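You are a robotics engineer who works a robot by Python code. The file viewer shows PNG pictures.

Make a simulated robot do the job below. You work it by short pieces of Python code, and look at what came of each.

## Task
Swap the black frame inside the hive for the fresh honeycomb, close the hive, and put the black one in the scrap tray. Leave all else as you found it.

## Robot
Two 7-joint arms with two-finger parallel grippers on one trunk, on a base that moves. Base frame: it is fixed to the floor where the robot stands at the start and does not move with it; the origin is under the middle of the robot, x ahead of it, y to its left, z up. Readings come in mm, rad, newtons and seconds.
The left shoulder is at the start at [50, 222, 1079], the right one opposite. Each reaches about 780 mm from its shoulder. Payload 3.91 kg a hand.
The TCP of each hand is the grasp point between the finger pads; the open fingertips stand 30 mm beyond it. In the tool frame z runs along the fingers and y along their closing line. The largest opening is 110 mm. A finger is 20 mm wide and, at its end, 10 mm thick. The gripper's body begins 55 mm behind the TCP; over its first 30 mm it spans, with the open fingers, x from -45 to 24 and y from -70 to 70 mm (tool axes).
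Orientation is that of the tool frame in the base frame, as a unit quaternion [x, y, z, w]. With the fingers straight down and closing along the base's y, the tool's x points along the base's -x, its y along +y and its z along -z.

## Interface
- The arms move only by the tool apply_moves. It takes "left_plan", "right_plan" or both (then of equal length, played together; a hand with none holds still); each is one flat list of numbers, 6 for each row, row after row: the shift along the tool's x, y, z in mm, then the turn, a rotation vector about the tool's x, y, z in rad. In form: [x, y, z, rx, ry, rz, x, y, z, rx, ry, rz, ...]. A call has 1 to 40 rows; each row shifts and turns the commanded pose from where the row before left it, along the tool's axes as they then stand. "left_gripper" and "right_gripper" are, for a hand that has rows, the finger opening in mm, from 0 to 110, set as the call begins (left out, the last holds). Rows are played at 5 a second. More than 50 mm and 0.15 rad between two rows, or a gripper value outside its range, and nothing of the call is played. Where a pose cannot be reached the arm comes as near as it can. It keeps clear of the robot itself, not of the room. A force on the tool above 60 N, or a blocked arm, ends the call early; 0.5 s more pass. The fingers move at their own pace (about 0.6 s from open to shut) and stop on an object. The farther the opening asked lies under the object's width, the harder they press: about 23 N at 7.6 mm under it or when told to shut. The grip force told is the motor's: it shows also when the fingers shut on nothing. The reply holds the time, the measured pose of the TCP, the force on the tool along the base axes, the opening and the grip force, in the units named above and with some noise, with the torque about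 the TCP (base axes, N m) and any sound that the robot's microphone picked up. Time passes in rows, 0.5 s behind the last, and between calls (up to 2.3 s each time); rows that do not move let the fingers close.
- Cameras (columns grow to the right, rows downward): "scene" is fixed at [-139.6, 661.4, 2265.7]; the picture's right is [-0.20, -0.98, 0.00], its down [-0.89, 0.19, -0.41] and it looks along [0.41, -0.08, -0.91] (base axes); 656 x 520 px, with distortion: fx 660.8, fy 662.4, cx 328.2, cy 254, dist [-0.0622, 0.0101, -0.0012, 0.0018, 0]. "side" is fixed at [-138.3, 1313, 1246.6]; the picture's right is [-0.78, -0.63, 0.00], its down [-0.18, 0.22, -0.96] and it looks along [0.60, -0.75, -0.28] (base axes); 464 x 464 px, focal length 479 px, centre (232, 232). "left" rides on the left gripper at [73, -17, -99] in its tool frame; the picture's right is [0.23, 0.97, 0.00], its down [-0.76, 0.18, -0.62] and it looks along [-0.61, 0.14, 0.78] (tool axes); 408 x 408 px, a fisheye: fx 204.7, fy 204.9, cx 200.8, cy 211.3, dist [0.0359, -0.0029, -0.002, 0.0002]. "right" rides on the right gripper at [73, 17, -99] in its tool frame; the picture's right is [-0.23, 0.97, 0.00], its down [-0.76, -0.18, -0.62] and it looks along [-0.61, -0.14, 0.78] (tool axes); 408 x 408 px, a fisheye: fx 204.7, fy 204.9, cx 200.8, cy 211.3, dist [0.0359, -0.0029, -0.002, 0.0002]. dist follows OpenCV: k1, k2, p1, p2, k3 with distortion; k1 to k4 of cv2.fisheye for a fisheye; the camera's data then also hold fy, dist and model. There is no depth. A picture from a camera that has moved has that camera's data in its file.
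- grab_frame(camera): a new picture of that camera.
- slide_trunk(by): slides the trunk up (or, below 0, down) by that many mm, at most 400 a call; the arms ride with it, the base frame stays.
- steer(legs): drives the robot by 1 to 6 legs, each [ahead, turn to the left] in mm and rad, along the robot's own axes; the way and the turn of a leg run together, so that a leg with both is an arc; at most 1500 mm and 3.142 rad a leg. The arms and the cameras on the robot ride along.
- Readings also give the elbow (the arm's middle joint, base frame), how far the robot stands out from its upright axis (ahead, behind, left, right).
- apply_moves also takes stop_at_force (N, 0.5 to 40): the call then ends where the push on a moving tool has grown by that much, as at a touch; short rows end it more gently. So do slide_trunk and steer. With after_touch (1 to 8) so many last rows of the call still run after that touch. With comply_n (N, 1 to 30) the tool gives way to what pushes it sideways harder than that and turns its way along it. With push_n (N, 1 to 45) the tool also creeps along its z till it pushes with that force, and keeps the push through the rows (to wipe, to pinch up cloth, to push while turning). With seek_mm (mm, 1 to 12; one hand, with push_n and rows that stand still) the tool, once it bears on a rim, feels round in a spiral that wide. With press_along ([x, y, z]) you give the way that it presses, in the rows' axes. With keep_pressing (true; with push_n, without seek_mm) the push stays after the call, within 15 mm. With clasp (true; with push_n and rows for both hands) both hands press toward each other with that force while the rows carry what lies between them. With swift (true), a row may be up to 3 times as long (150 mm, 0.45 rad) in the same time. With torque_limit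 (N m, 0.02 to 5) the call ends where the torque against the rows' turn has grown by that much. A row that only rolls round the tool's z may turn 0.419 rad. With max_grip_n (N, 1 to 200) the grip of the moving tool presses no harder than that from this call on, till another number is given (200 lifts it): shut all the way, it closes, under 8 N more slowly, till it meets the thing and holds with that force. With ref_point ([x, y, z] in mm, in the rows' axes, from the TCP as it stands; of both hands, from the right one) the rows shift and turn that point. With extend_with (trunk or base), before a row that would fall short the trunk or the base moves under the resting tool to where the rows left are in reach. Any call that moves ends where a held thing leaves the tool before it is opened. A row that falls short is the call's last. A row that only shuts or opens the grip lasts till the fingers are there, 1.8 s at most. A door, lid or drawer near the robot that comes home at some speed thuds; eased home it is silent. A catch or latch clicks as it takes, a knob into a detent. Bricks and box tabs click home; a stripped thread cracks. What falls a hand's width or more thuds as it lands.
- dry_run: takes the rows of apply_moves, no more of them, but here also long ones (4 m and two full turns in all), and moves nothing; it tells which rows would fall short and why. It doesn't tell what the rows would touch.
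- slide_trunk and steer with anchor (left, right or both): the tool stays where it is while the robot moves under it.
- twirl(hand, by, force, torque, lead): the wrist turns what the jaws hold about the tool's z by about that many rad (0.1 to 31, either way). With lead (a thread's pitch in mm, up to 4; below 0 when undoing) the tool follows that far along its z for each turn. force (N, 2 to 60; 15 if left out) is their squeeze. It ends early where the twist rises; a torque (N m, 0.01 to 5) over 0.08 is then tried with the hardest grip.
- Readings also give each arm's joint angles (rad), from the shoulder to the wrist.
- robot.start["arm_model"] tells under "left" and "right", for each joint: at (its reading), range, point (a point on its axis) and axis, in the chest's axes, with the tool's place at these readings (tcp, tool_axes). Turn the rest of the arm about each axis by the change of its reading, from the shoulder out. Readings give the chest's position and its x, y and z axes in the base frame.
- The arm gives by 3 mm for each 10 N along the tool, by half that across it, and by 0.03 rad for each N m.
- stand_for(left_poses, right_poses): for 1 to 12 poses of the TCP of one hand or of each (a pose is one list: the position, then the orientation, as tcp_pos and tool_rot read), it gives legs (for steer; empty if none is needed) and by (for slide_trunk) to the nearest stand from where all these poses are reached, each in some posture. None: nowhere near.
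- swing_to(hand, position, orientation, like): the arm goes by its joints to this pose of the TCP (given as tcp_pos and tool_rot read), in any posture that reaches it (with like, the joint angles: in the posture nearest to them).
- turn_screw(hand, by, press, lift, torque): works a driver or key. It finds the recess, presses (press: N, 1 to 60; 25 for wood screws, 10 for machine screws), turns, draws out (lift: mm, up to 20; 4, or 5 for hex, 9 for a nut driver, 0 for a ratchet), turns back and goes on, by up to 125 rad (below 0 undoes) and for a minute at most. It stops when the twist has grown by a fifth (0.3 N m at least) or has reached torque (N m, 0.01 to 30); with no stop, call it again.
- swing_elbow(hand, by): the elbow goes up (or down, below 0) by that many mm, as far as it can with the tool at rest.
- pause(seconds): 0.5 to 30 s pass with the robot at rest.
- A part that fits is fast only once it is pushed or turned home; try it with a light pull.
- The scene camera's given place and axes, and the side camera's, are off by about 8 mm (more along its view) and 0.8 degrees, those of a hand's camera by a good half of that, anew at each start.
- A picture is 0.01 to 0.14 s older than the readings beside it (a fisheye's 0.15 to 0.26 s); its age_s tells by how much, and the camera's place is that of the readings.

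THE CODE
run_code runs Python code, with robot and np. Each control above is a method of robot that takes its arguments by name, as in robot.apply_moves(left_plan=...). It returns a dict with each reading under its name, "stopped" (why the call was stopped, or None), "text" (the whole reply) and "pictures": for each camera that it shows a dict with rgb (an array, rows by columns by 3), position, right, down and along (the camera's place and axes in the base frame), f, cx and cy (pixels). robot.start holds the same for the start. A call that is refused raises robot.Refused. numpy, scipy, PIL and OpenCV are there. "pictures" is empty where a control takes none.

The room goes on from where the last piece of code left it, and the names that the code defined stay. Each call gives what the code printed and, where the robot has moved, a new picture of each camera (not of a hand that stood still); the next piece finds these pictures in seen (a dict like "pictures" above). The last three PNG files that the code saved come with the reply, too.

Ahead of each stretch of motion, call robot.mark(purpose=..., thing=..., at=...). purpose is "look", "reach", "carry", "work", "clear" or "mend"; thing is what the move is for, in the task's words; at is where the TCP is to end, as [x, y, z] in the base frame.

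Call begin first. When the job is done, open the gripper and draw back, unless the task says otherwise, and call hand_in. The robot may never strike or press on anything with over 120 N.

Request:
begin()

```text
The code runs in /workdir/runs/start0.
clock: 0.0
left_tcp_pos: [315.7, 351.9, 1171.7]
left_tool_rot: [0.0, 1.0, 0.0, 0.0]
left_wrist_force: [0.7, 0.9, 0.3]
left_wrist_torque: [-0.02, -0.01, -0.03]
left_finger_gap: 110.3
left_grip_force: 0.1
left_joint angles: [0.059, 2.26, 0.412, 1.738, 2.36, -1.824, 0.403]
left_elbow: [56.3, 444.7, 1274.7]
right_tcp_pos: [433.7, 45.2, 1065.4]
right_tool_rot: [0.0, 1.0, 0.0, 0.0]
right_wrist_force: [-0.1, 0.2, 0.3]
right_wrist_torque: [0.01, 0.01, 0.02]
right_finger_gap: 109.8
right_grip_force: 0.0
right_joint angles: [1.812, 0.017, -1.285, 1.244, -1.424, 1.918, -1.854]
right_elbow: [339.2, -206.5, 1154.1]
trunk travel left (down, up): [-321.0, 162.0]
robot x, y, heading: [1.1, 4.3, 0.002]
stands out: [477.0, 293.0, 519.0, 293.0]
chest position: [-0.4, -0.4, 1078.2]
chest axes: [[1.0, 0.0, 0.0], [0.0, 1.0, 0.0], [0.0, 0.0, 1.0]]
at 0 s; pictures: scene, right, left, side
```

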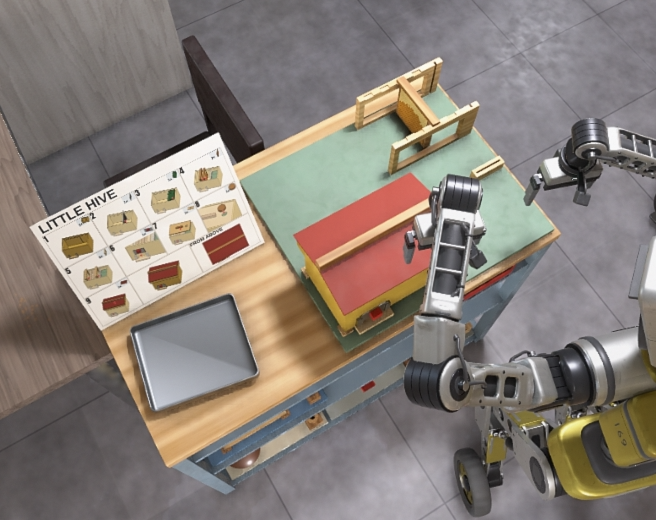

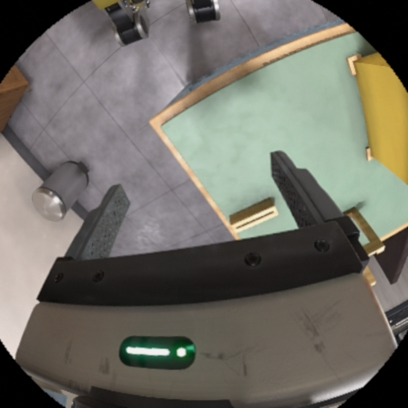

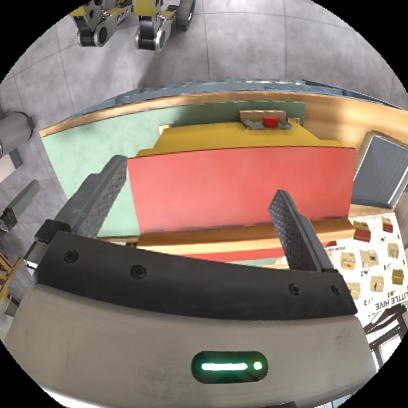

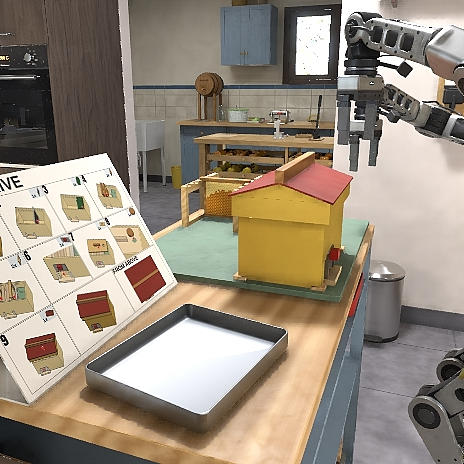

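```python
import cv2
from PIL import Image
print(robot.start.keys())
P=robot.start['pictures']
for k,v in P.items():
    print(k,{a:(b if a!='rgb' else b.shape) for a,b in v.items()})
def crop(p,x0,y0,x1,y1,s,name):
    im=p['rgb'] if isinstance(p,dict) else p
    c=cv2.resize(np.ascontiguousarray(im[y0:y1,x0:x1]),None,fx=s,fy=s,interpolation=cv2.INTER_CUBIC)
    Image.fromarray(c).save(name)
crop(P['scene'],20,120,280,340,5,'a.png')
crop(P['scene'],270,40,570,360,4,'b.png')
crop(P['side'],160,130,380,320,5,'c.png')
print(robot.start['arm_model'])
```

```text
dict_keys(['stopped', 'text', 'clock', 'left_tcp_pos', 'left_tool_rot', 'left_wrist_force', 'left_wrist_torque', 'left_finger_gap', 'left_grip_force', 'left_joint angles', 'left_elbow', 'right_tcp_pos', 'right_tool_rot', 'right_wrist_force', 'right_wrist_torque', 'right_finger_gap', 'right_grip_force', 'right_joint angles', 'right_elbow', 'trunk travel left (down, up)', 'robot x, y, heading', 'stands out', 'chest position', 'chest axes', 'pictures', 'arm_model'])
scene {'position': array([-139.6,  661.4, 2265.7]), 'right': array([-0.2039, -0.979 ,  0.    ]), 'down': array([-0.8911,  0.1856, -0.4141]), 'along': array([ 0.4054, -0.0844, -0.9102]), 'f': 660.8, 'cx': 328.2, 'cy': 254.0, 'fy': 662.4, 'dist': array([-0.0622,  0.0101, -0.0012,  0.0018,  0.    ]), 'model': 'radial', 'age_s': 0.04, 'rgb': (520, 656, 3)}
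right {'position': array([ 359.3,   63.6, 1165. ]), 'right': array([2.270e-01, 9.739e-01, 5.000e-04]), 'down': array([ 0.7621, -0.1779,  0.6224]), 'along': array([ 0.6062, -0.1409, -0.7827]), 'f': 204.7, 'cx': 200.8, 'cy': 211.3, 'fy': 204.9, 'dist': array([ 0.0359, -0.0029, -0.002 ,  0.0002]), 'model': 'fisheye', 'age_s': 0.213, 'rgb': (408, 408, 3)}
left {'position': array([ 242.9,  334.3, 1269. ]), 'right': array([-0.2278,  0.9737, -0.0011]), 'down': array([0.7624, 0.1791, 0.6218]), 'along': array([ 0.6057,  0.1407, -0.7832]), 'f': 204.7, 'cx': 200.8, 'cy': 211.3, 'fy': 204.9, 'dist': array([ 0.0359, -0.0029, -0.002 ,  0.0002]), 'model': 'fisheye', 'age_s': 0.22, 'rgb': (408, 408, 3)}
side {'position': array([-138.3, 1313. , 1246.6]), 'right': array([-0.779 , -0.6271,  0.    ]), 'down': array([-0.1778,  0.2208, -0.959 ]), 'along': array([ 0.6014, -0.747 , -0.2835]), 'f': 479.2, 'cx': 232.0, 'cy': 232.0, 'age_s': 0.048, 'rgb': (464, 464, 3)}
{'left': {'at': [0.05917, 2.26055, 0.41137, 1.7387, 2.35951, -1.82457, 0.403], 'range': [[-1.15192, 2.96706], [-0.40143, 2.56563], [-2.56563, 2.56563], [0.03491, 2.51327], [-2.86234, 2.86234], [-2.00713, 2.00713], [-3.00197, 3.00197]], 'point': [[50.0, 157.8, 0.0], [50.0, 222.2, 0.0], [46.6, 291.1, 56.7], [56.7, 446.7, 196.3], [141.0, 426.1, 233.2], [315.4, 351.7, 282.3], [315.4, 351.7, 227.3]], 'axis': [[0.0, -1.0, 0.0], [0.9982, 0.0, 0.0592], [0.0377, -0.7714, -0.6353], [0.441, 0.5833, -0.6821], [-0.8904, 0.3798, -0.2509], [-0.3923, -0.9198, -0.0001], [0.0001, -0.0002, 1.0]], 'slides': [False, False, False, False, False, False, False], 'tcp': [315.4, 351.7, 92.3], 'tool_axes': [[-1.0, 0.0001, 0.0001], [0.0001, 1.0, 0.0002], [-0.0001, 0.0002, -1.0]]}, 'right': {'at': [1.81148, 0.0171, -1.28456, 1.2439, -1.42489, 1.91759, -1.85406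], 'range': [[-1.15192, 2.96706], [-0.40143, 2.56563], [-2.56563, 2.56563], [0.03491, 2.51327], [-2.86234, 2.86234], [-2.00713, 2.00713], [-3.00197, 3.00197]], 'point': [[50.0, -157.8, 0.0], [50.0, -222.2, 0.0], [136.7, -223.8, 21.3], [337.9, -208.1, 76.5], [380.9, -131.4, 110.5], [432.4, 45.4, 177.1], [432.4, 45.4, 122.1]], 'axis': [[0.0, -1.0, 0.0], [0.2384, 0.0, -0.9712], [0.971, -0.017, 0.2383], [-0.2334, -0.2823, 0.9305], [0.263, 0.9029, 0.3399], [-0.9601, 0.2795, 0.0004], [-0.0004, 0.0001, -1.0]], 'slides': [False, False, False, False, False, False, False], 'tcp': [432.4, 45.5, -12.9], 'tool_axes': [[-1.0, 0.0, 0.0004], [0.0, 1.0, 0.0001], [-0.0004, 0.0001, -1.0]]}}
at 0 s; pictures: a.png, b.png, c.png
```

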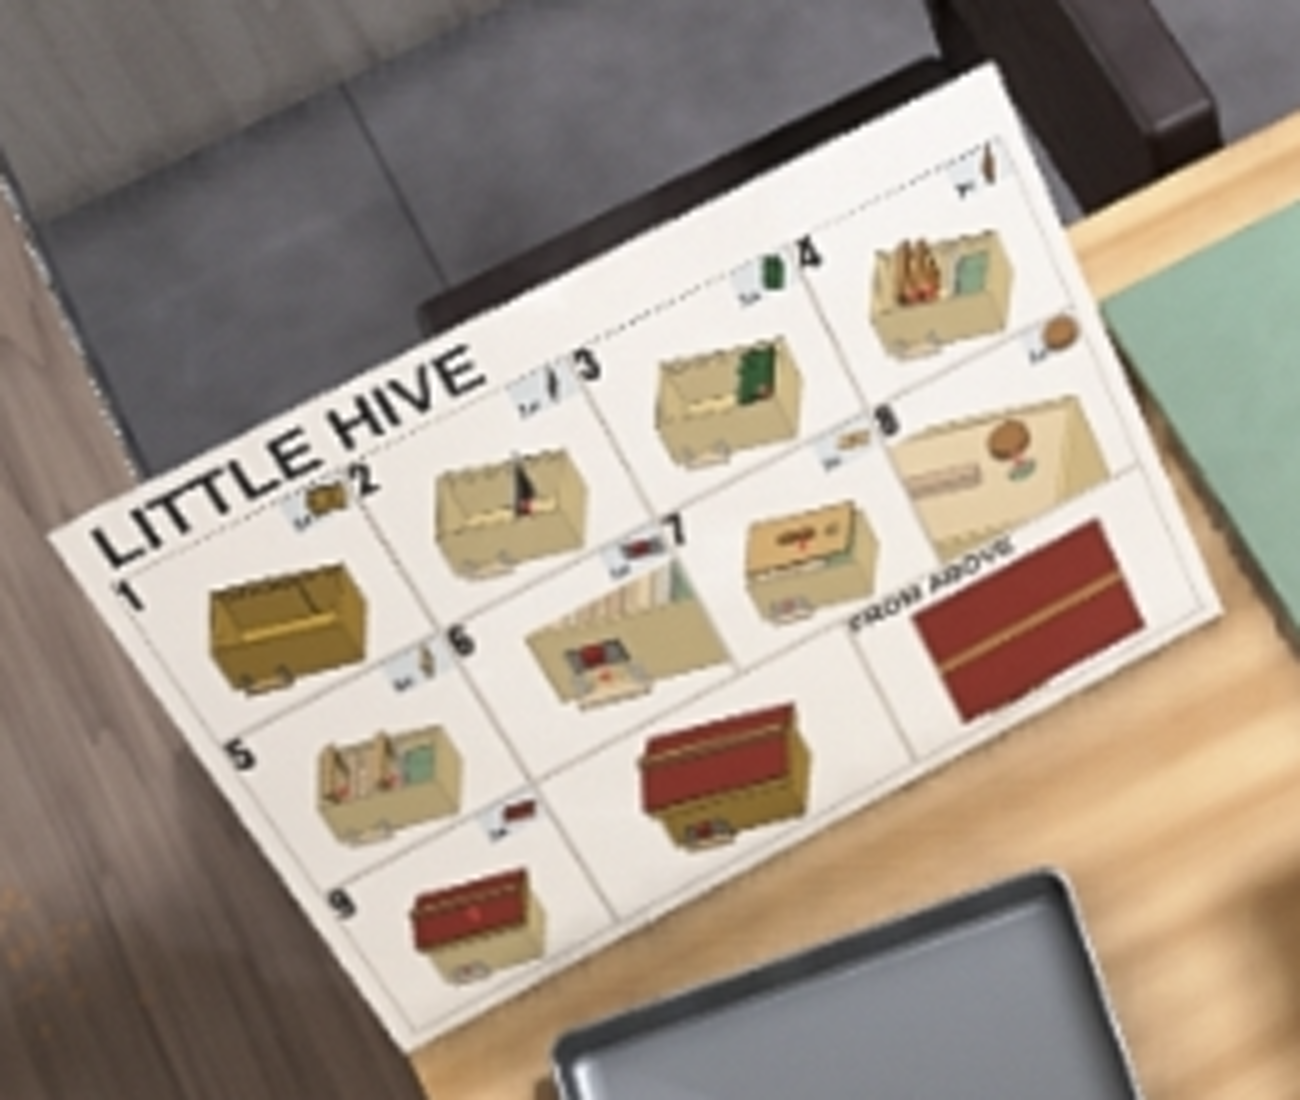

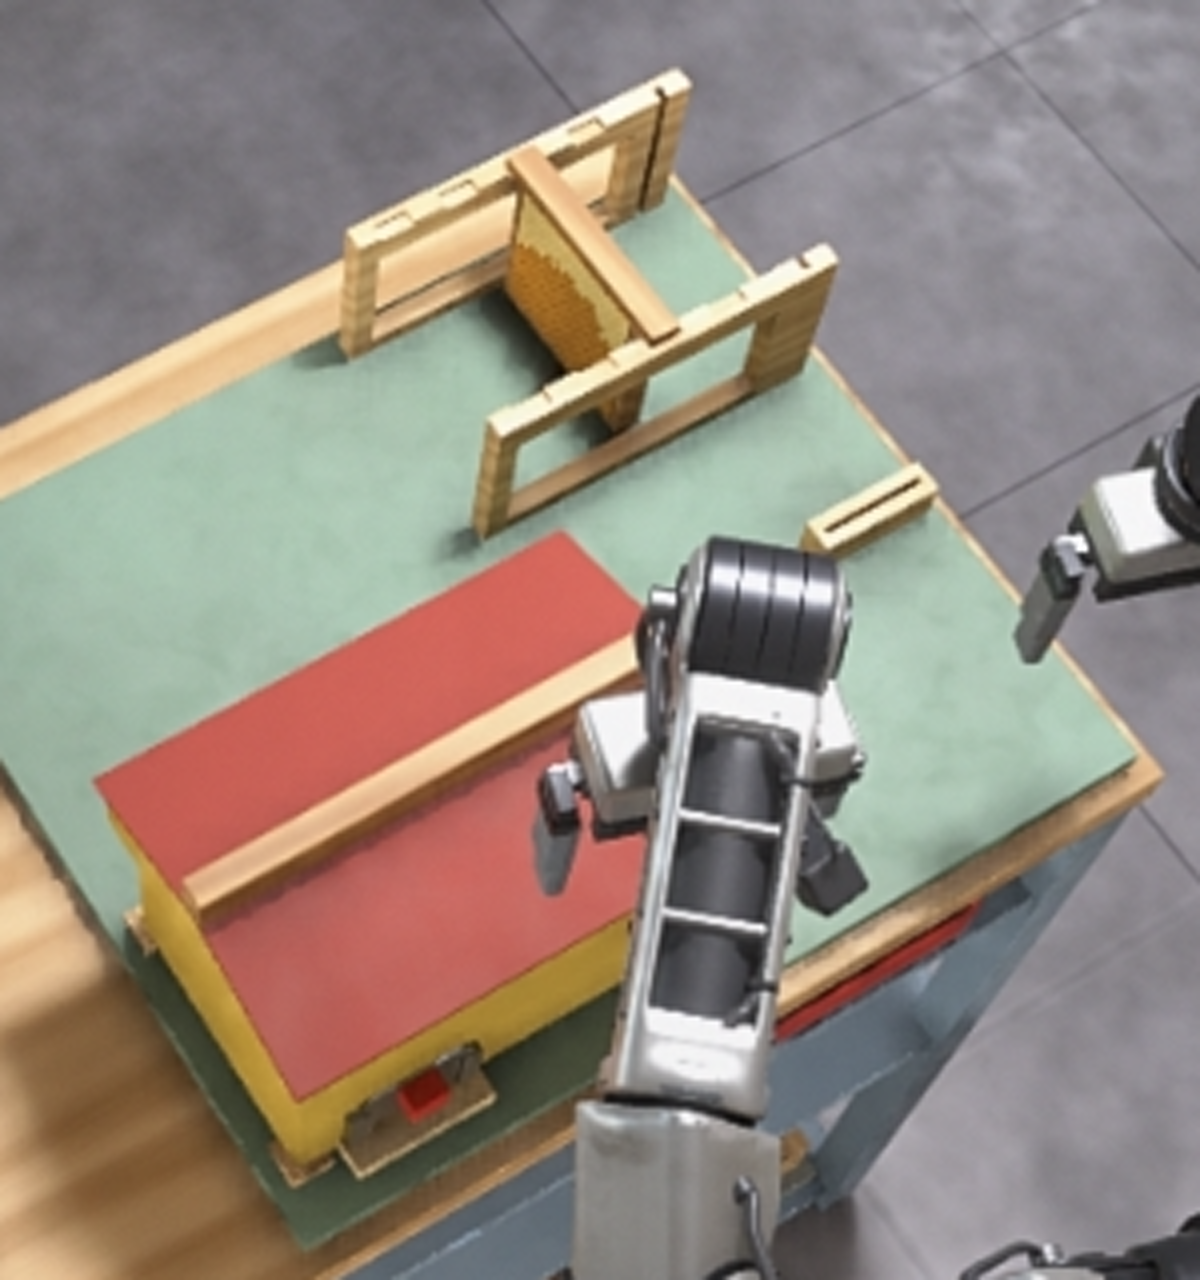

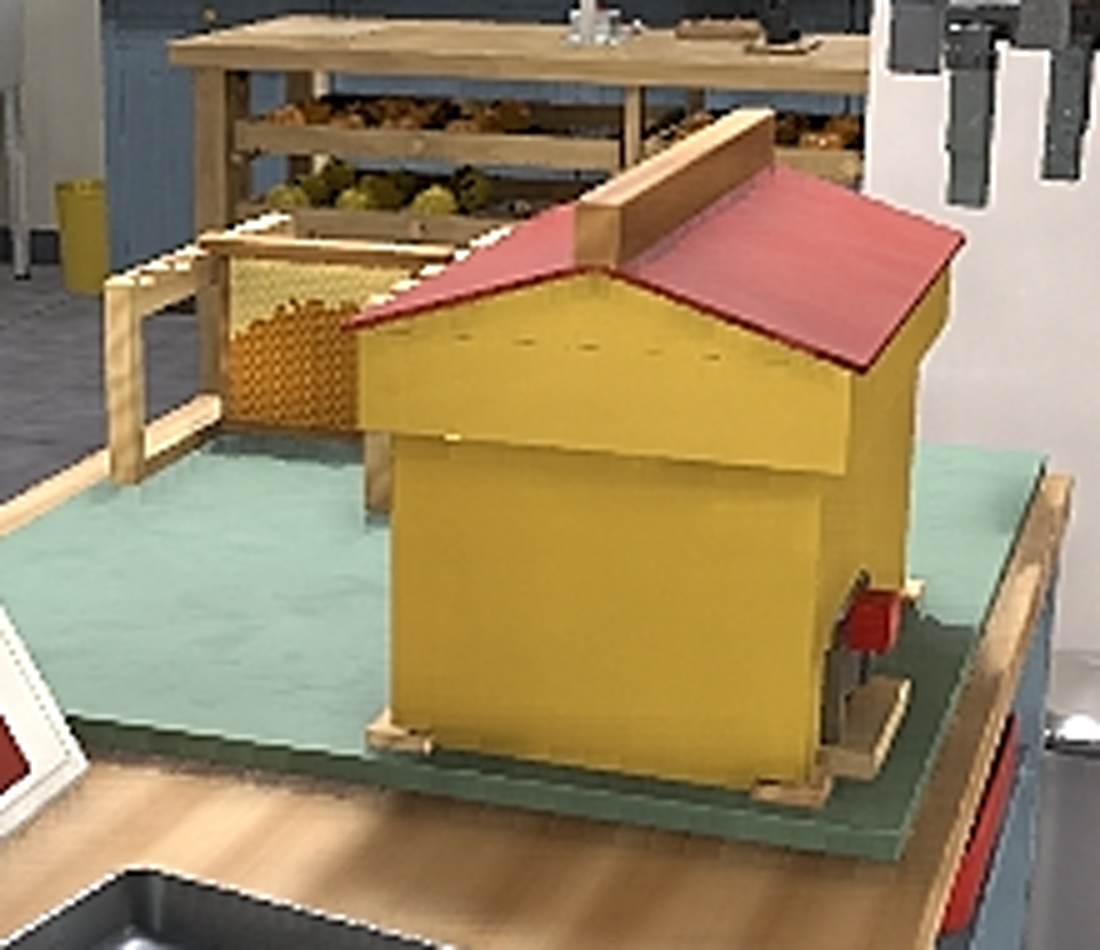

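```python
from scipy.spatial.transform import Rotation as Rot
from scipy.optimize import least_squares
np.set_printoptions(precision=3,suppress=True,linewidth=160)
def grab(cam,n=1):
    ps=[robot.grab_frame(camera=cam)['pictures'][cam] for i in range(n)]
    p=dict(ps[-1]); p['rgb']=np.mean([q['rgb'].astype(float) for q in ps],0).round().astype(np.uint8)
    for k in ['position','right','down','along']: p[k]=np.mean([q[k] for q in ps],0)
    return p
S0={c:grab(c,8) for c in ['scene','side','left','right']}
def K(p): return np.array([[p['f'],0,p['cx']],[0,p.get('fy',p['f']),p['cy']],[0,0,1.]])
def Rc(p): return np.array([p['right'],p['down'],p['along']]).T
def ray(p,uv):
    uv=np.array(uv,float).reshape(-1,1,2)
    if p.get('model')=='fisheye':
        x=(uv[:,0,0]-p['cx'])/p['f'];y=(uv[:,0,1]-p['cy'])/p['fy'];td=np.hypot(x,y)+1e-12;t=td.copy();k=p['dist']
        for i in range(20): t=td/(1+k[0]*t**2+k[1]*t**4+k[2]*t**6+k[3]*t**8)
        d=np.c_[x/td*np.sin(t),y/td*np.sin(t),np.cos(t)]
    else:
        n=cv2.undistortPoints(uv,K(p),np.array(p.get('dist',np.zeros(5)),float)).reshape(-1,2); d=np.c_[n,np.ones(len(n))]
    d=d@Rc(p).T; d/=np.linalg.norm(d,axis=1)[:,None]
    return d.squeeze()
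def proj(p,X):
    X=np.array(X,float).reshape(-1,3); c=(X-p['position'])@Rc(p)
    if p.get('model')=='fisheye':
        r=np.hypot(c[:,0],c[:,1])+1e-12;t=np.arctan2(r,c[:,2]);k=p['dist'];td=t*(1+k[0]*t**2+k[1]*t**4+k[2]*t**6+k[3]*t**8)
        return np.c_[p['cx']+p['f']*td*c[:,0]/r,p['cy']+p['fy']*td*c[:,1]/r].squeeze()
    x=c[:,0]/c[:,2];y=c[:,1]/c[:,2];k=p.get('dist',np.zeros(5));r2=x*x+y*y;s=1+k[0]*r2+k[1]*r2**2+k[4]*r2**3
    xd=x*s+2*k[2]*x*y+k[3]*(r2+2*x*x);yd=y*s+k[2]*(r2+2*y*y)+2*k[3]*x*y
    return np.c_[p['cx']+p['f']*xd,p['cy']+p.get('fy',p['f'])*yd].squeeze()
def onz(p,uv,z):
    d=ray(p,uv).reshape(-1,3); return (p['position']+d*((z-p['position'][2])/d[:,2])[:,None]).squeeze()
def tri(*obs):
    A=np.zeros((3,3));b=np.zeros(3)
    for p,uv in obs:
        d=ray(p,uv);M=np.eye(3)-np.outer(d,d);A+=M;b+=M@p['position']
    X=np.linalg.solve(A,b)
    return X,[np.round(proj(p,X)-uv,1) for p,uv in obs]
def rectq(p,q,W,H,name):
    M=cv2.getPerspectiveTransform(np.float32(q),np.float32([[0,0],[W,0],[W,H],[0,H]]))
    Image.fromarray(cv2.warpPerspective(p['rgb'],M,(W,H),flags=cv2.INTER_LANCZOS4)).save(name)
rectq(S0['scene'],[[29,226],[218,131.5],[264,242],[101,330]],1400,900,'a.png')
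crop(S0['side'],0,145,190,410,5,'b.png')
crop(S0['left'],0,0,408,408,3,'c.png')
```

```text
at 0 s; pictures: a.png, b.png, c.png
```

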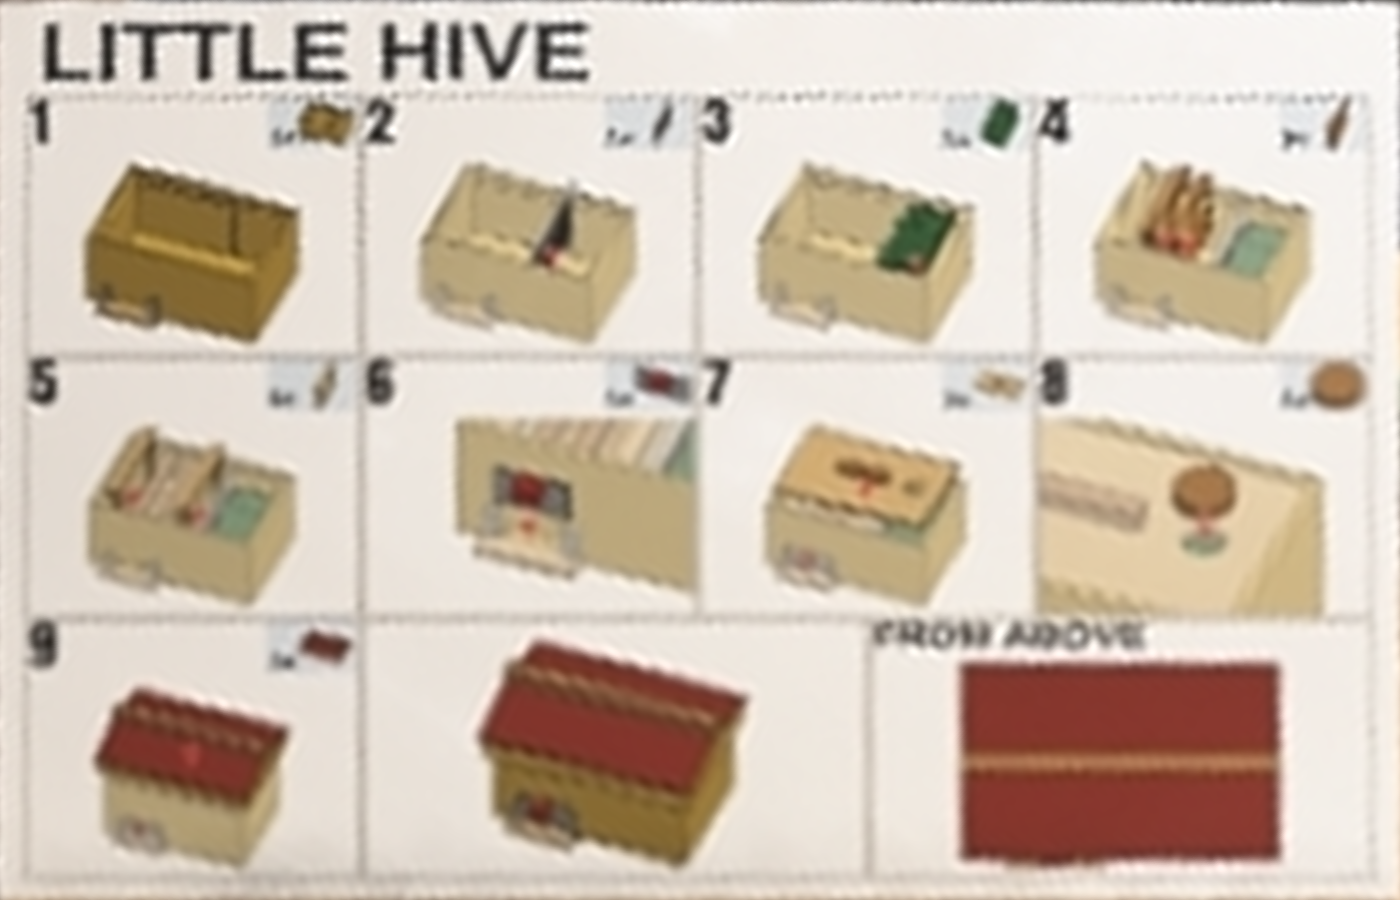

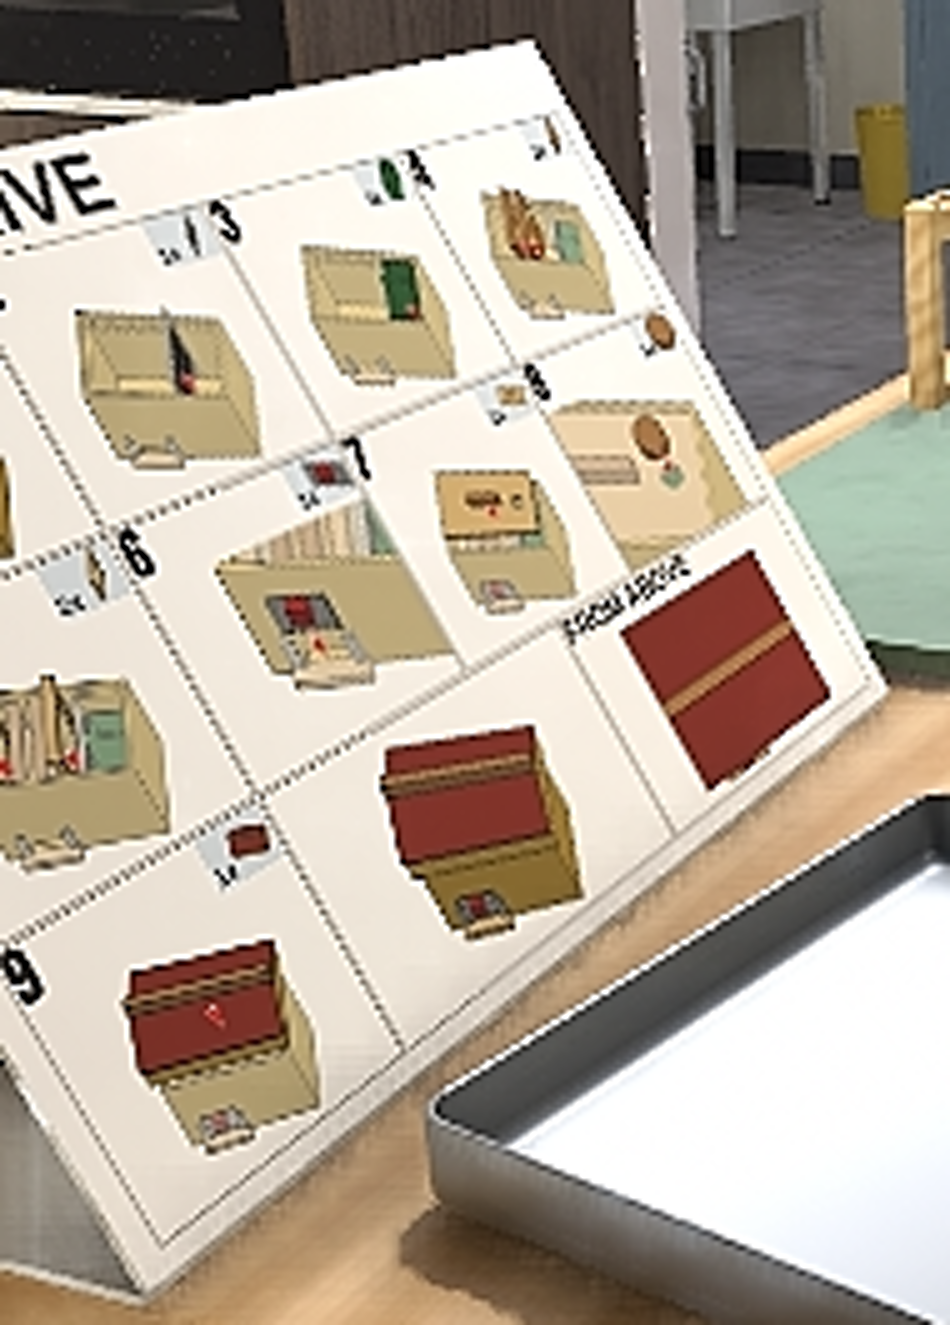

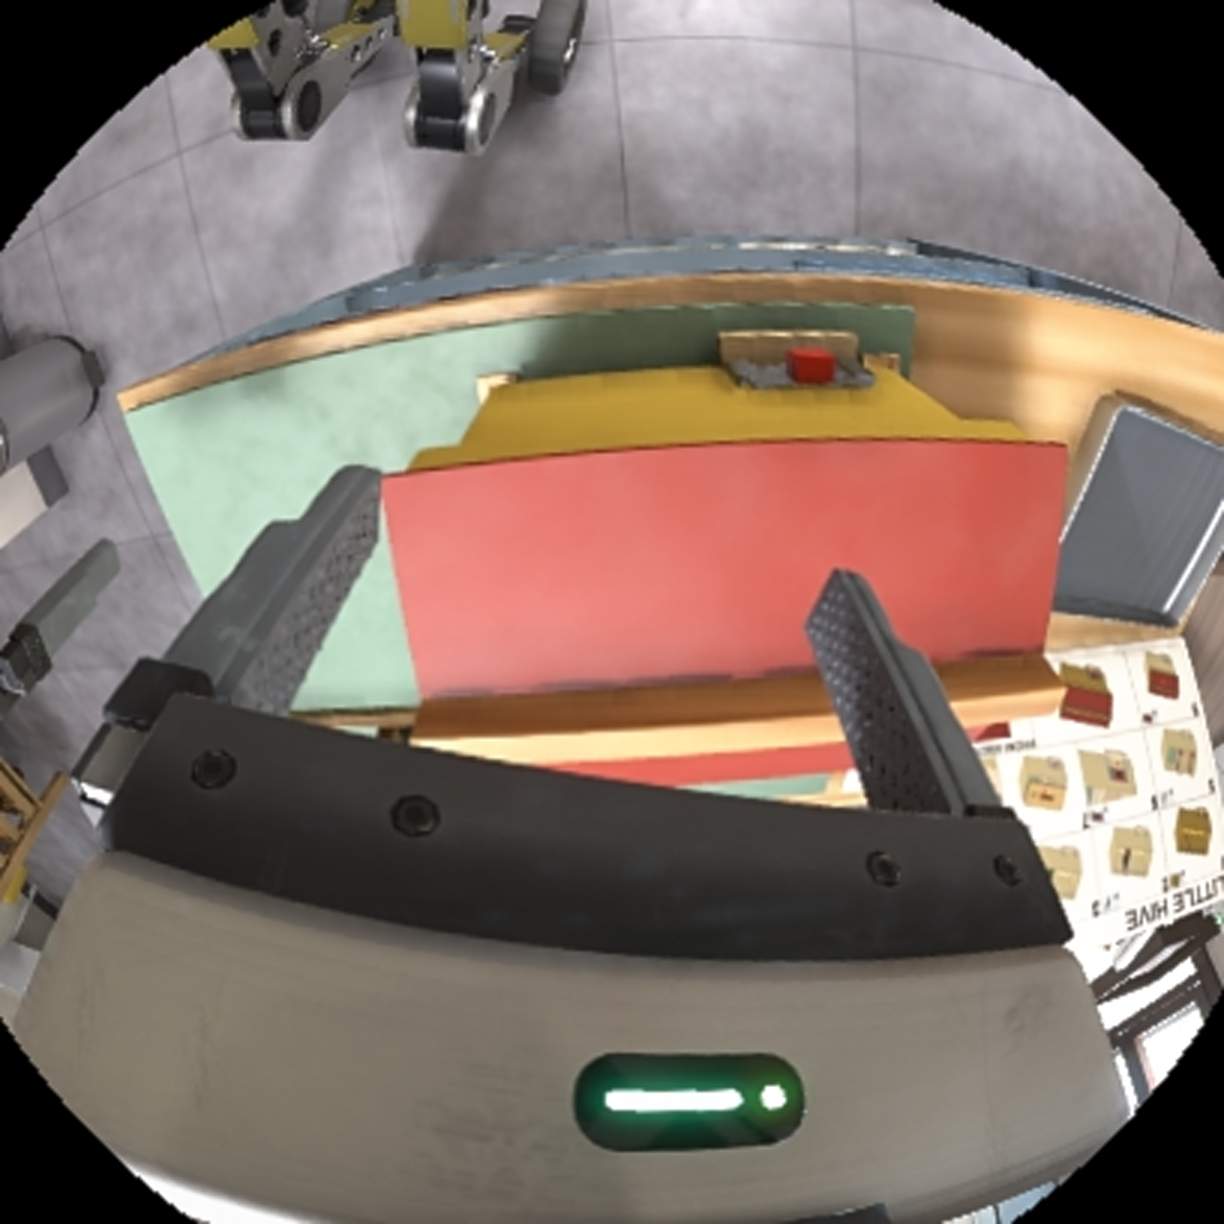

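```python
def gcrop(p,x0,y0,x1,y1,s,name,pts=None,lines=None,step=10):
    im=p['rgb']
    c=cv2.resize(np.ascontiguousarray(im[y0:y1,x0:x1]),None,fx=s,fy=s,interpolation=cv2.INTER_CUBIC)
    T=lambda u,v:(int(round((u-x0+.5)*s-.5)),int(round((v-y0+.5)*s-.5)))
    for x in range((x0+step-1)//step*step,x1,step):
        a=T(x,0)[0];cv2.line(c,(a,0),(a,8),(0,255,255),1);cv2.putText(c,str(x),(a-12,20),0,.38,(0,255,255),1)
    for y in range((y0+step-1)//step*step,y1,step):
        a=T(0,y)[1];cv2.line(c,(0,a),(8,a),(0,255,255),1);cv2.putText(c,str(y),(10,a+4),0,.38,(0,255,255),1)
    if pts is not None:
        for u in proj(p,pts).reshape(-1,2): cv2.drawMarker(c,T(*u),(0,0,255),cv2.MARKER_CROSS,10,1)
    if lines is not None:
        for a,b in lines:
            u=proj(p,np.linspace(a,b,20)); cv2.polylines(c,[np.int32([T(*q) for q in u])],False,(0,60,255),1,cv2.LINE_AA)
    Image.fromarray(c).save(name)
gcrop(S0['right'],130,0,408,300,4,'a.png',step=20)
gcrop(S0['scene'],100,200,420,480,4,'b.png',step=20)
gcrop(S0['side'],60,130,400,464,4,'c.png',step=20)
```

```text
at 0 s; pictures: a.png, b.png, c.png
```

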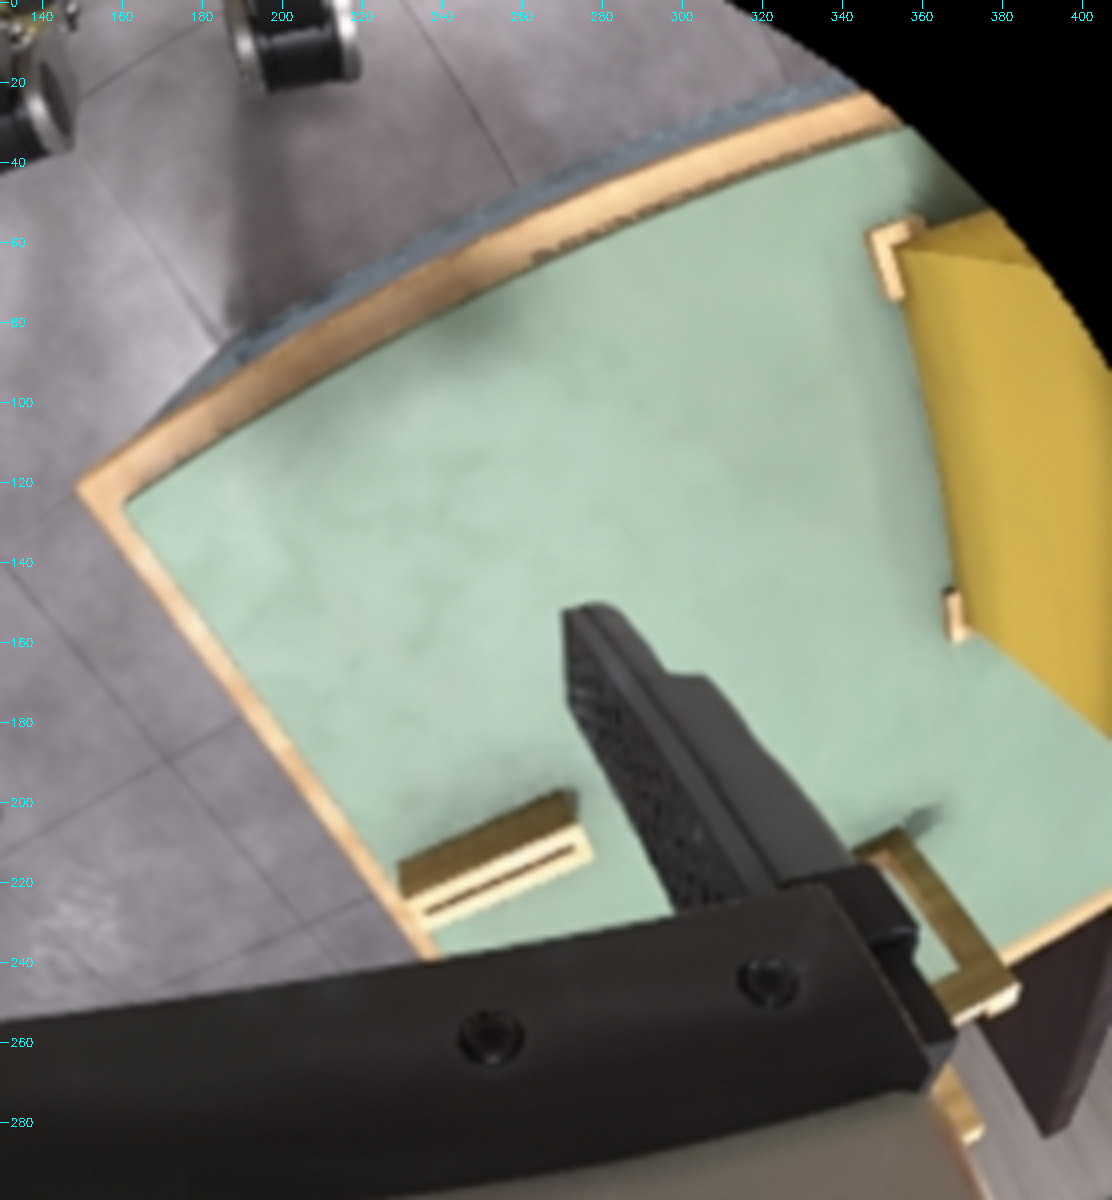

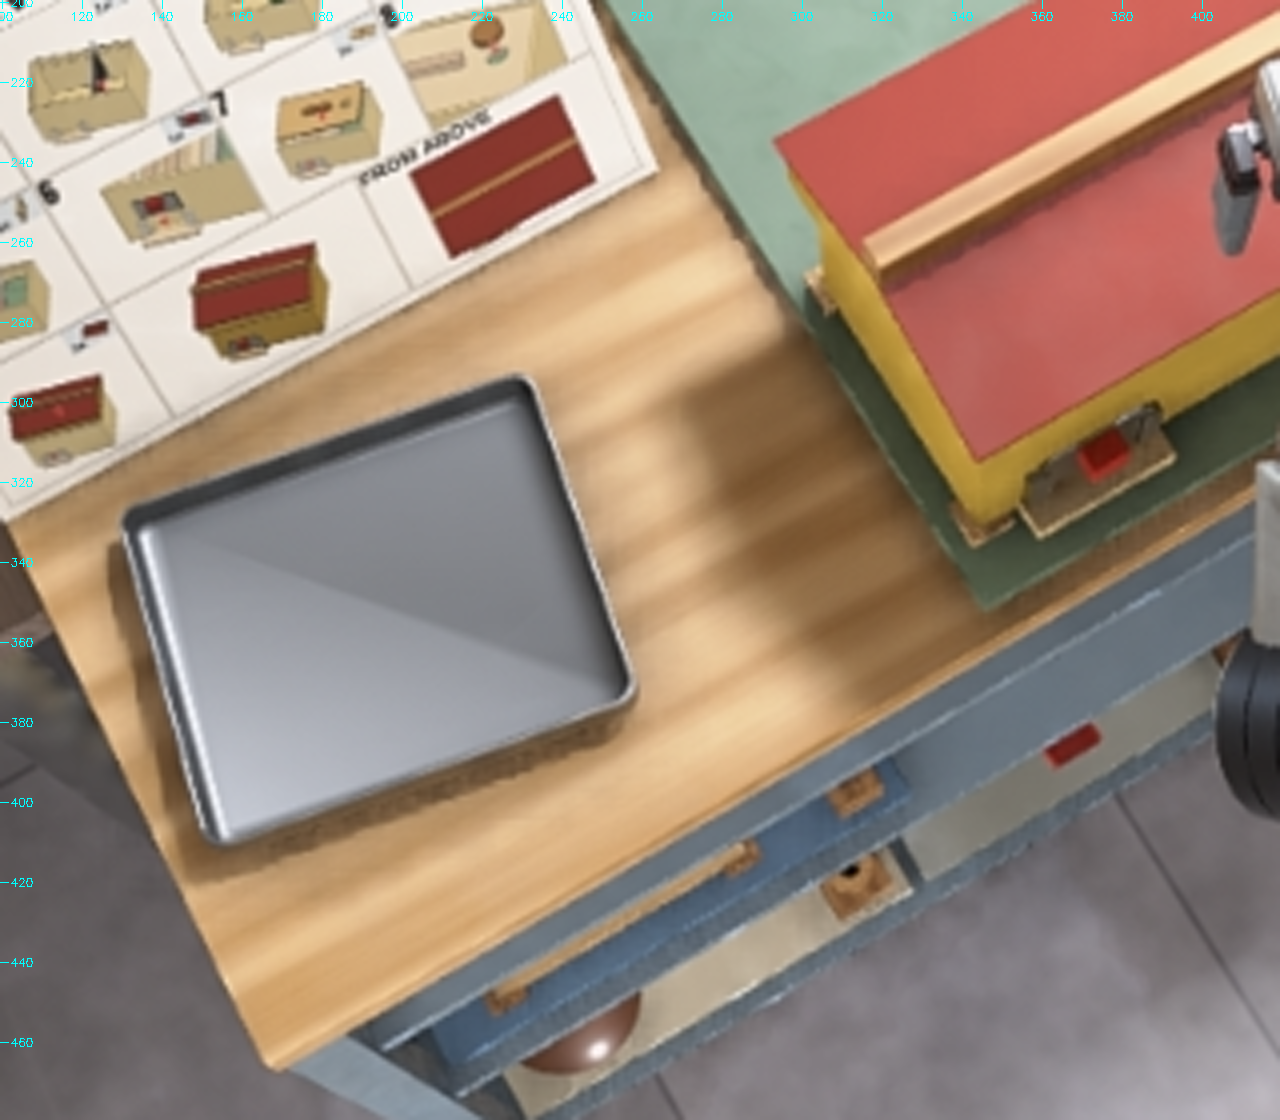

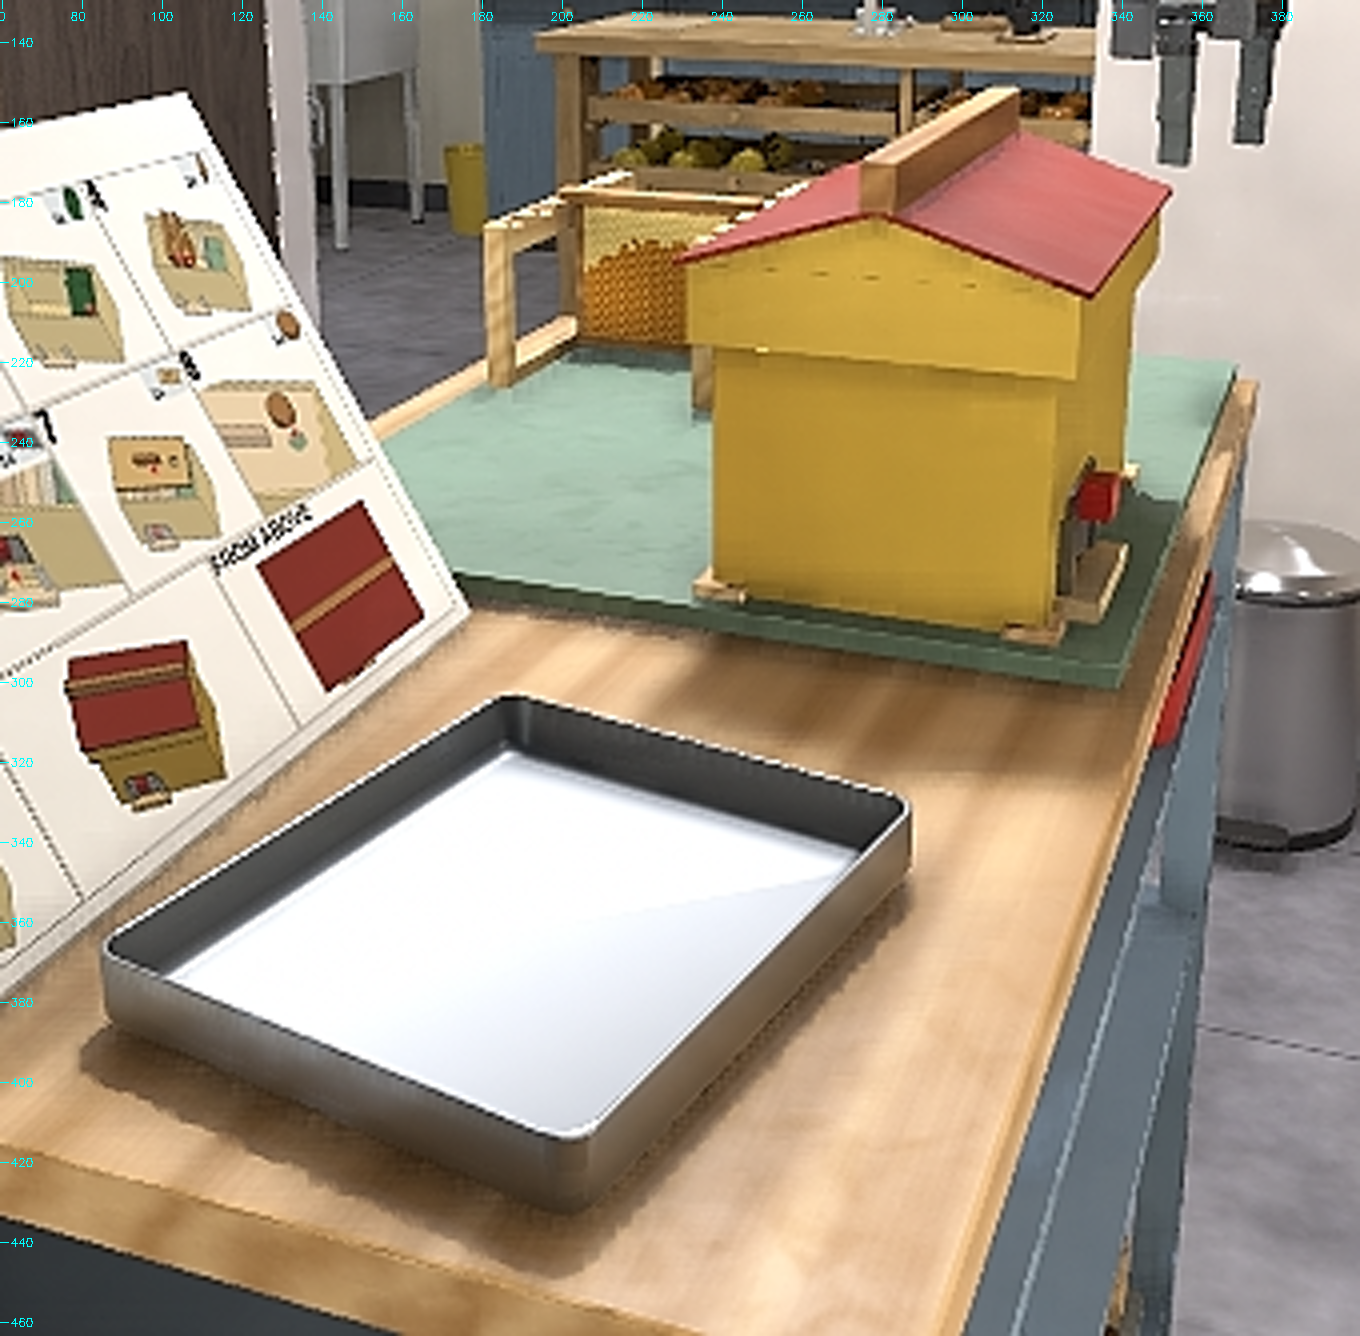

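```python
def cv_(x0,y0,s): return lambda x,y:(x0+(x+.5)/s-.5,y0+(y+.5)/s-.5)
scA=cv_(270,40,4);scB=cv_(100,200,4);siB=cv_(60,130,4);lf=cv_(0,0,3);rt=cv_(130,0,4)
OBS={
'roofFL':{'scene':scB(978,460),'side':siB(1090,295),'left':lf(1065,443)},
'roofBL':{'scene':scB(774,141),'side':siB(675,261)},
'roofFR':{'side':siB(1172,189),'left':lf(382,475)},
'ridgeLF':{'scene':scB(877,269),'side':siB(891,166),'left':lf(1066,688)},
'ridgeLB':{'scene':scB(863,244),'side':siB(860,165)},
'ridgeRF':{'side':siB(1019,89),'left':lf(411,740)},
'matFL':{'scene':scB(986,608),'side':siB(1121,667),'left':lf(914,308)},
'matFR':{'scene':scA(1137,757),'side':siB(1236,363),'left':lf(127,412),'right':rt(124,502)},
'tabFR':{'scene':scA(1165,775),'side':siB(1258,381),'left':lf(117,396),'right':rt(75,487)},
'sheetBR':{'scene':scB(658,171),'side':siB(471,610)},
'sheetTR':{'scene':(218.5,131.7),'side':siB(186,92)},
'sheetBL':{'scene':(101,330),'left':lf(1183,637),'side':cv_(0,145,5)(143,1300)},
'footFR':{'left':lf(477,377),'right':rt(866,232)},
'blkBL':{'scene':scA(806,523),'right':rt(594,856)},
'blkFR':{'scene':scA(935,487),'right':rt(405,900)},
'rackFLb':{'scene':scA(484,540),'right':rt(897,828)},
'rackFLt':{'scene':scA(498,438),'right':rt(1019,984)},
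'rackBLt':{'scene':scA(357,252),'right':rt(984,1131),'side':siB(503,227)},
'landL':{'scene':scB(1040,535),'left':lf(857,334),'side':siB(1100,603)},
'landR':{'scene':scB(1175,455),'left':lf(720,334),'side':siB(1128,545)},
}
KN=[([315.7,412,1141.7],'side',siB(1174,165)),([315.7,292,1141.7],'side',siB(1249,144)),([315.7,412,1141.7],'scene',scB(1234,250)),([433.7,105.2,1035.4],'scene',scA(1030,657))]
def adj(p,d):
    q=dict(p);R=Rot.from_rotvec(d[3:]).as_matrix();M=Rc(p)@R
    q['position']=p['position']+Rc(p)@d[:3];q['right'],q['down'],q['along']=M.T;return q
cams=['scene','side','left','right'];names=list(OBS)
X0=[]
for n in names:
    X,e=tri(*[(S0[c],u) for c,u in OBS[n].items()]);X0.append(X);print(n,X,e)
def res(x):
    C={c:adj(S0[c],x[6*i:6*i+6]) for i,c in enumerate(cams)};X=x[24:].reshape(-1,3);r=[]
    for i,c in enumerate(cams):
        s=1 if i<2 else .55
        r+=list(x[6*i:6*i+3]/(np.array([5,5,8])*s))+list(x[6*i+3:6*i+6]/(.009*s))
    for n,Y in zip(names,X):
        for c,u in OBS[n].items(): r+=list((proj(C[c],Y)-u)/.6)
    for Y,c,u in KN: r+=list((proj(C[c],Y)-u)/1.)
    D=dict(zip(names,X))
    for a,b in [('roofFL','roofBL'),('roofFL','roofFR'),('matFL','matFR'),('matFL','rackFLb'),('rackFLt','rackBLt'),('ridgeLF','ridgeRF')]: r.append((D[a][2]-D[b][2])/1.)
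    return np.array(r)
so=least_squares(res,np.r_[np.zeros(24),np.ravel(X0)],loss='soft_l1',x_scale='jac')
DC={c:so.x[6*i:6*i+6] for i,c in enumerate(cams)};print(DC,so.cost)
PT=dict(zip(names,so.x[24:].reshape(-1,3)))
C0={c:adj(S0[c],DC[c]) for c in cams}
for n in names: print(n,PT[n],[np.round(proj(C0[c],PT[n])-u,1) for c,u in OBS[n].items()])
```

```text
roofFL [ 260.634  541.965 1052.55 ] [array([2.4, 3.4]), array([-5.1, -1.7]), array([ 0. , -1.2])]
roofBL [ 449.271  606.319 1053.583] [array([2.6, 2.9]), array([-3.8, -1.5])]
roofFR [ 345.368  269.391 1053.954] [array([-2.4, -1. ]), array([-0.9, -4.9])]
ridgeLF [ 348.679  572.361 1105.799] [array([2.8, 2.2]), array([-4.4, -1.4]), array([ 0.9, -1.4])]
ridgeLB [ 361.329  577.362 1105.629] [array([2.5, 3. ]), array([-3.8, -1.4])]
ridgeRF [ 430.052  299.561 1109.495] [array([-1.2, -1.3]), array([-0.3, -3.5])]
matFL [235.496 539.142 875.603] [array([2.1, 3.6]), array([-5.4, -1.9]), array([-0.1, -0.8])]
matFR [418.259  -5.136 878.367] [array([3.5, 5.3]), array([-4.3, -0.8]), array([-1.2,  0.7]), array([ 2., -0.])]
tabFR [410.213 -25.753 862.587] [array([3.7, 5.1]), array([-4.8, -1.2]), array([-0.7,  0. ]), array([ 1.4, -0.2])]
sheetBR [535.592 668.439 867.763] [array([2.3, 2.4]), array([-3.6, -1.4])]
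sheetTR [ 678.089  716.711 1128.887] [array([3. , 2.2]), array([-3.6, -1.6])]
sheetBL [ 403.141 1066.827  861.483] [array([0.5, 1.5]), array([-0.5, -0.7]), array([-3.3, -3.2])]
footFR [357.321 277.297 878.258] [array([-0.1, -0.5]), array([0.3, 0.6])]
blkBL [617.798 149.338 886.646] [array([-0.5,  1.7]), array([-0.5,  2.3])]
blkFR [635.036  58.235 873.167] [array([-0.7,  1.4]), array([-0.7,  1.8])]
rackFLb [656.567 339.598 869.032] [array([-0.2,  1.4]), array([-0.2,  1.6])]
rackFLt [655.223 342.109 986.904] [array([-0.2,  0.8]), array([-0.3,  1. ])]
rackBLt [788.293 383.862 994.389] [array([4.3, 2. ]), array([ 1.1, -0.6]), array([-3.8, -0.8])]
landL [265.931 502.278 888.337] [array([2.3, 3.5]), array([ 0.1, -0.6]), array([-5. , -1.6])]
landR [293.783 418.702 888.383] [array([2.8, 4.1]), array([ 0.2, -0.4]), array([-5.3, -1.6])]
{'scene': array([ 0.719, -7.277, -6.328, -0.003,  0.001,  0.01 ]), 'side': array([ -6.887, -13.475,   9.515,  -0.003,  -0.009,  -0.001]), 'left': array([ 2.212,  8.692, -1.294, -0.003, -0.002, -0.004]), 'right': array([ 6.294,  8.857, -0.427, -0.003,  0.001, -0.001])} 71.72843257455412
roofFL [ 267.982  544.296 1059.568] [array([-0.1,  0.1]), array([ 0.1, -0.1]), array([-0.1,  0. ])]
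roofBL [ 457.635  607.667 1059.638] [array([-0. , -0.1]), array([0.1, 0.1])]
roofFR [ 358.763  273.306 1059.546] [array([0.2, 0.1]), array([0. , 0.1])]
ridgeLF [ 356.017  574.754 1112.59 ] [array([-0.2, -0.7]), array([ 0.2, -0.1]), array([ 0.1, -0.2])]
ridgeLB [ 369.774  578.955 1111.709] [array([-0.3, -0.3]), array([0.4, 0.1])]
ridgeRF [ 447.152  302.39  1112.948] [array([-0.1,  0.2]), array([-0., -0.])]
matFL [243.128 541.056 883.568] [array([0.3, 0. ]), array([-0.4,  0.1]), array([ 0.2, -0.2])]
matFR [426.774  -3.335 883.467] [array([-0. ,  0.1]), array([0.5, 0.3]), array([-0.6,  0.6]), array([ 0.2, -0. ])]
tabFR [418.979 -23.726 867.581] [array([ 0.1, -0.2]), array([-0., -0.]), array([ 0.1, -0. ]), array([-0. , -0.1])]
sheetBR [543.255 670.019 875.202] [array([-0.1, -0.1]), array([0.1, 0. ])]
sheetTR [ 687.529  716.78  1133.874] [array([0.1, 0.1]), array([-0.1, -0. ])]
sheetBL [ 410.668 1066.823  869.274] [array([-0.2,  0.3]), array([-0.5,  0.1]), array([ 0. , -0.1])]
footFR [364.973 279.937 885.882] [array([-0. , -0.1]), array([0. , 0.1])]
blkBL [607.161 150.157 909.109] [array([-0.1,  0.4]), array([-0.1,  0.3])]
blkFR [615.51   65.167 906.547] [array([-0.2,  0.7]), array([-0.2,  0.4])]
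rackFLb [652.38  336.373 883.611] [array([-0. ,  0.1]), array([-0.,  0.])]
rackFLt [650.68  337.913 999.492] [array([ 0.2, -0.1]), array([0.3, 0.1])]
rackBLt [795.408 386.351 999.876] [array([ 0.1, -0.5]), array([-0., -1.]), array([0. , 0.2])]
landL [273.492 504.378 896.087] [array([ 0.3, -0.1]), array([0.2, 0. ]), array([-0. ,  0.1])]
landR [301.376 420.925 895.59 ] [array([0.5, 0.2]), array([0.1, 0.1]), array([-0.3, -0. ])]
at 0 s; pictures: none, as the robot has not moved
```

```python
for Y,c,u in KN: print(c,proj(C0[c],Y)-u,proj(S0[c],Y)-u)
r=robot.grab_frame(camera='left');print(r['text']);print(r.keys())
for i in range(3):
    p=robot.grab_frame(camera='left')['pictures']['left'];print(p['position'],p['along'])
def box(c,ax,lo,hi):
    import itertools
    V={k:np.array(c)+np.array(ax)@np.array([(lo,hi)[k[i]][i] for i in range(3)]) for k in itertools.product([0,1],repeat=3)}
    return [(V[a],V[b]) for a in V for b in V if a<b and sum(x!=y for x,y in zip(a,b))==1]
def fingers(pos,R,gap): return box(pos,R,[-10,gap/2,-40],[10,gap/2+10,30])+box(pos,R,[-10,-gap/2-10,-40],[10,-gap/2,30])
RD=np.diag([-1.,1,-1])
L=fingers(robot.start['left_tcp_pos'],RD,110)+fingers(robot.start['right_tcp_pos'],RD,110)
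gcrop(S0['side'],320,60,420,190,8,'a.png',lines=L)
gcrop(S0['left'],0,100,408,320,3,'b.png',lines=L,step=20)
gcrop(S0['scene'],390,130,610,280,6,'c.png',lines=L)
```

```text
side [ -8.384 -22.569] [-17.336 -26.808]
side [ -2.037 -22.403] [-10.973 -26.077]
scene [-0.036  0.037] [ 1.435 -0.894]
scene [-0.276  0.282] [2.185 0.748]
taken
dict_keys(['stopped', 'text', 'taken', 'pictures'])
[ 242.9  334.3 1269. ] [ 0.606  0.141 -0.783]
[ 242.9  334.3 1269. ] [ 0.606  0.141 -0.783]
[ 242.9  334.3 1269. ] [ 0.606  0.141 -0.783]
at 0 s; pictures: a.png, b.png, c.png
```

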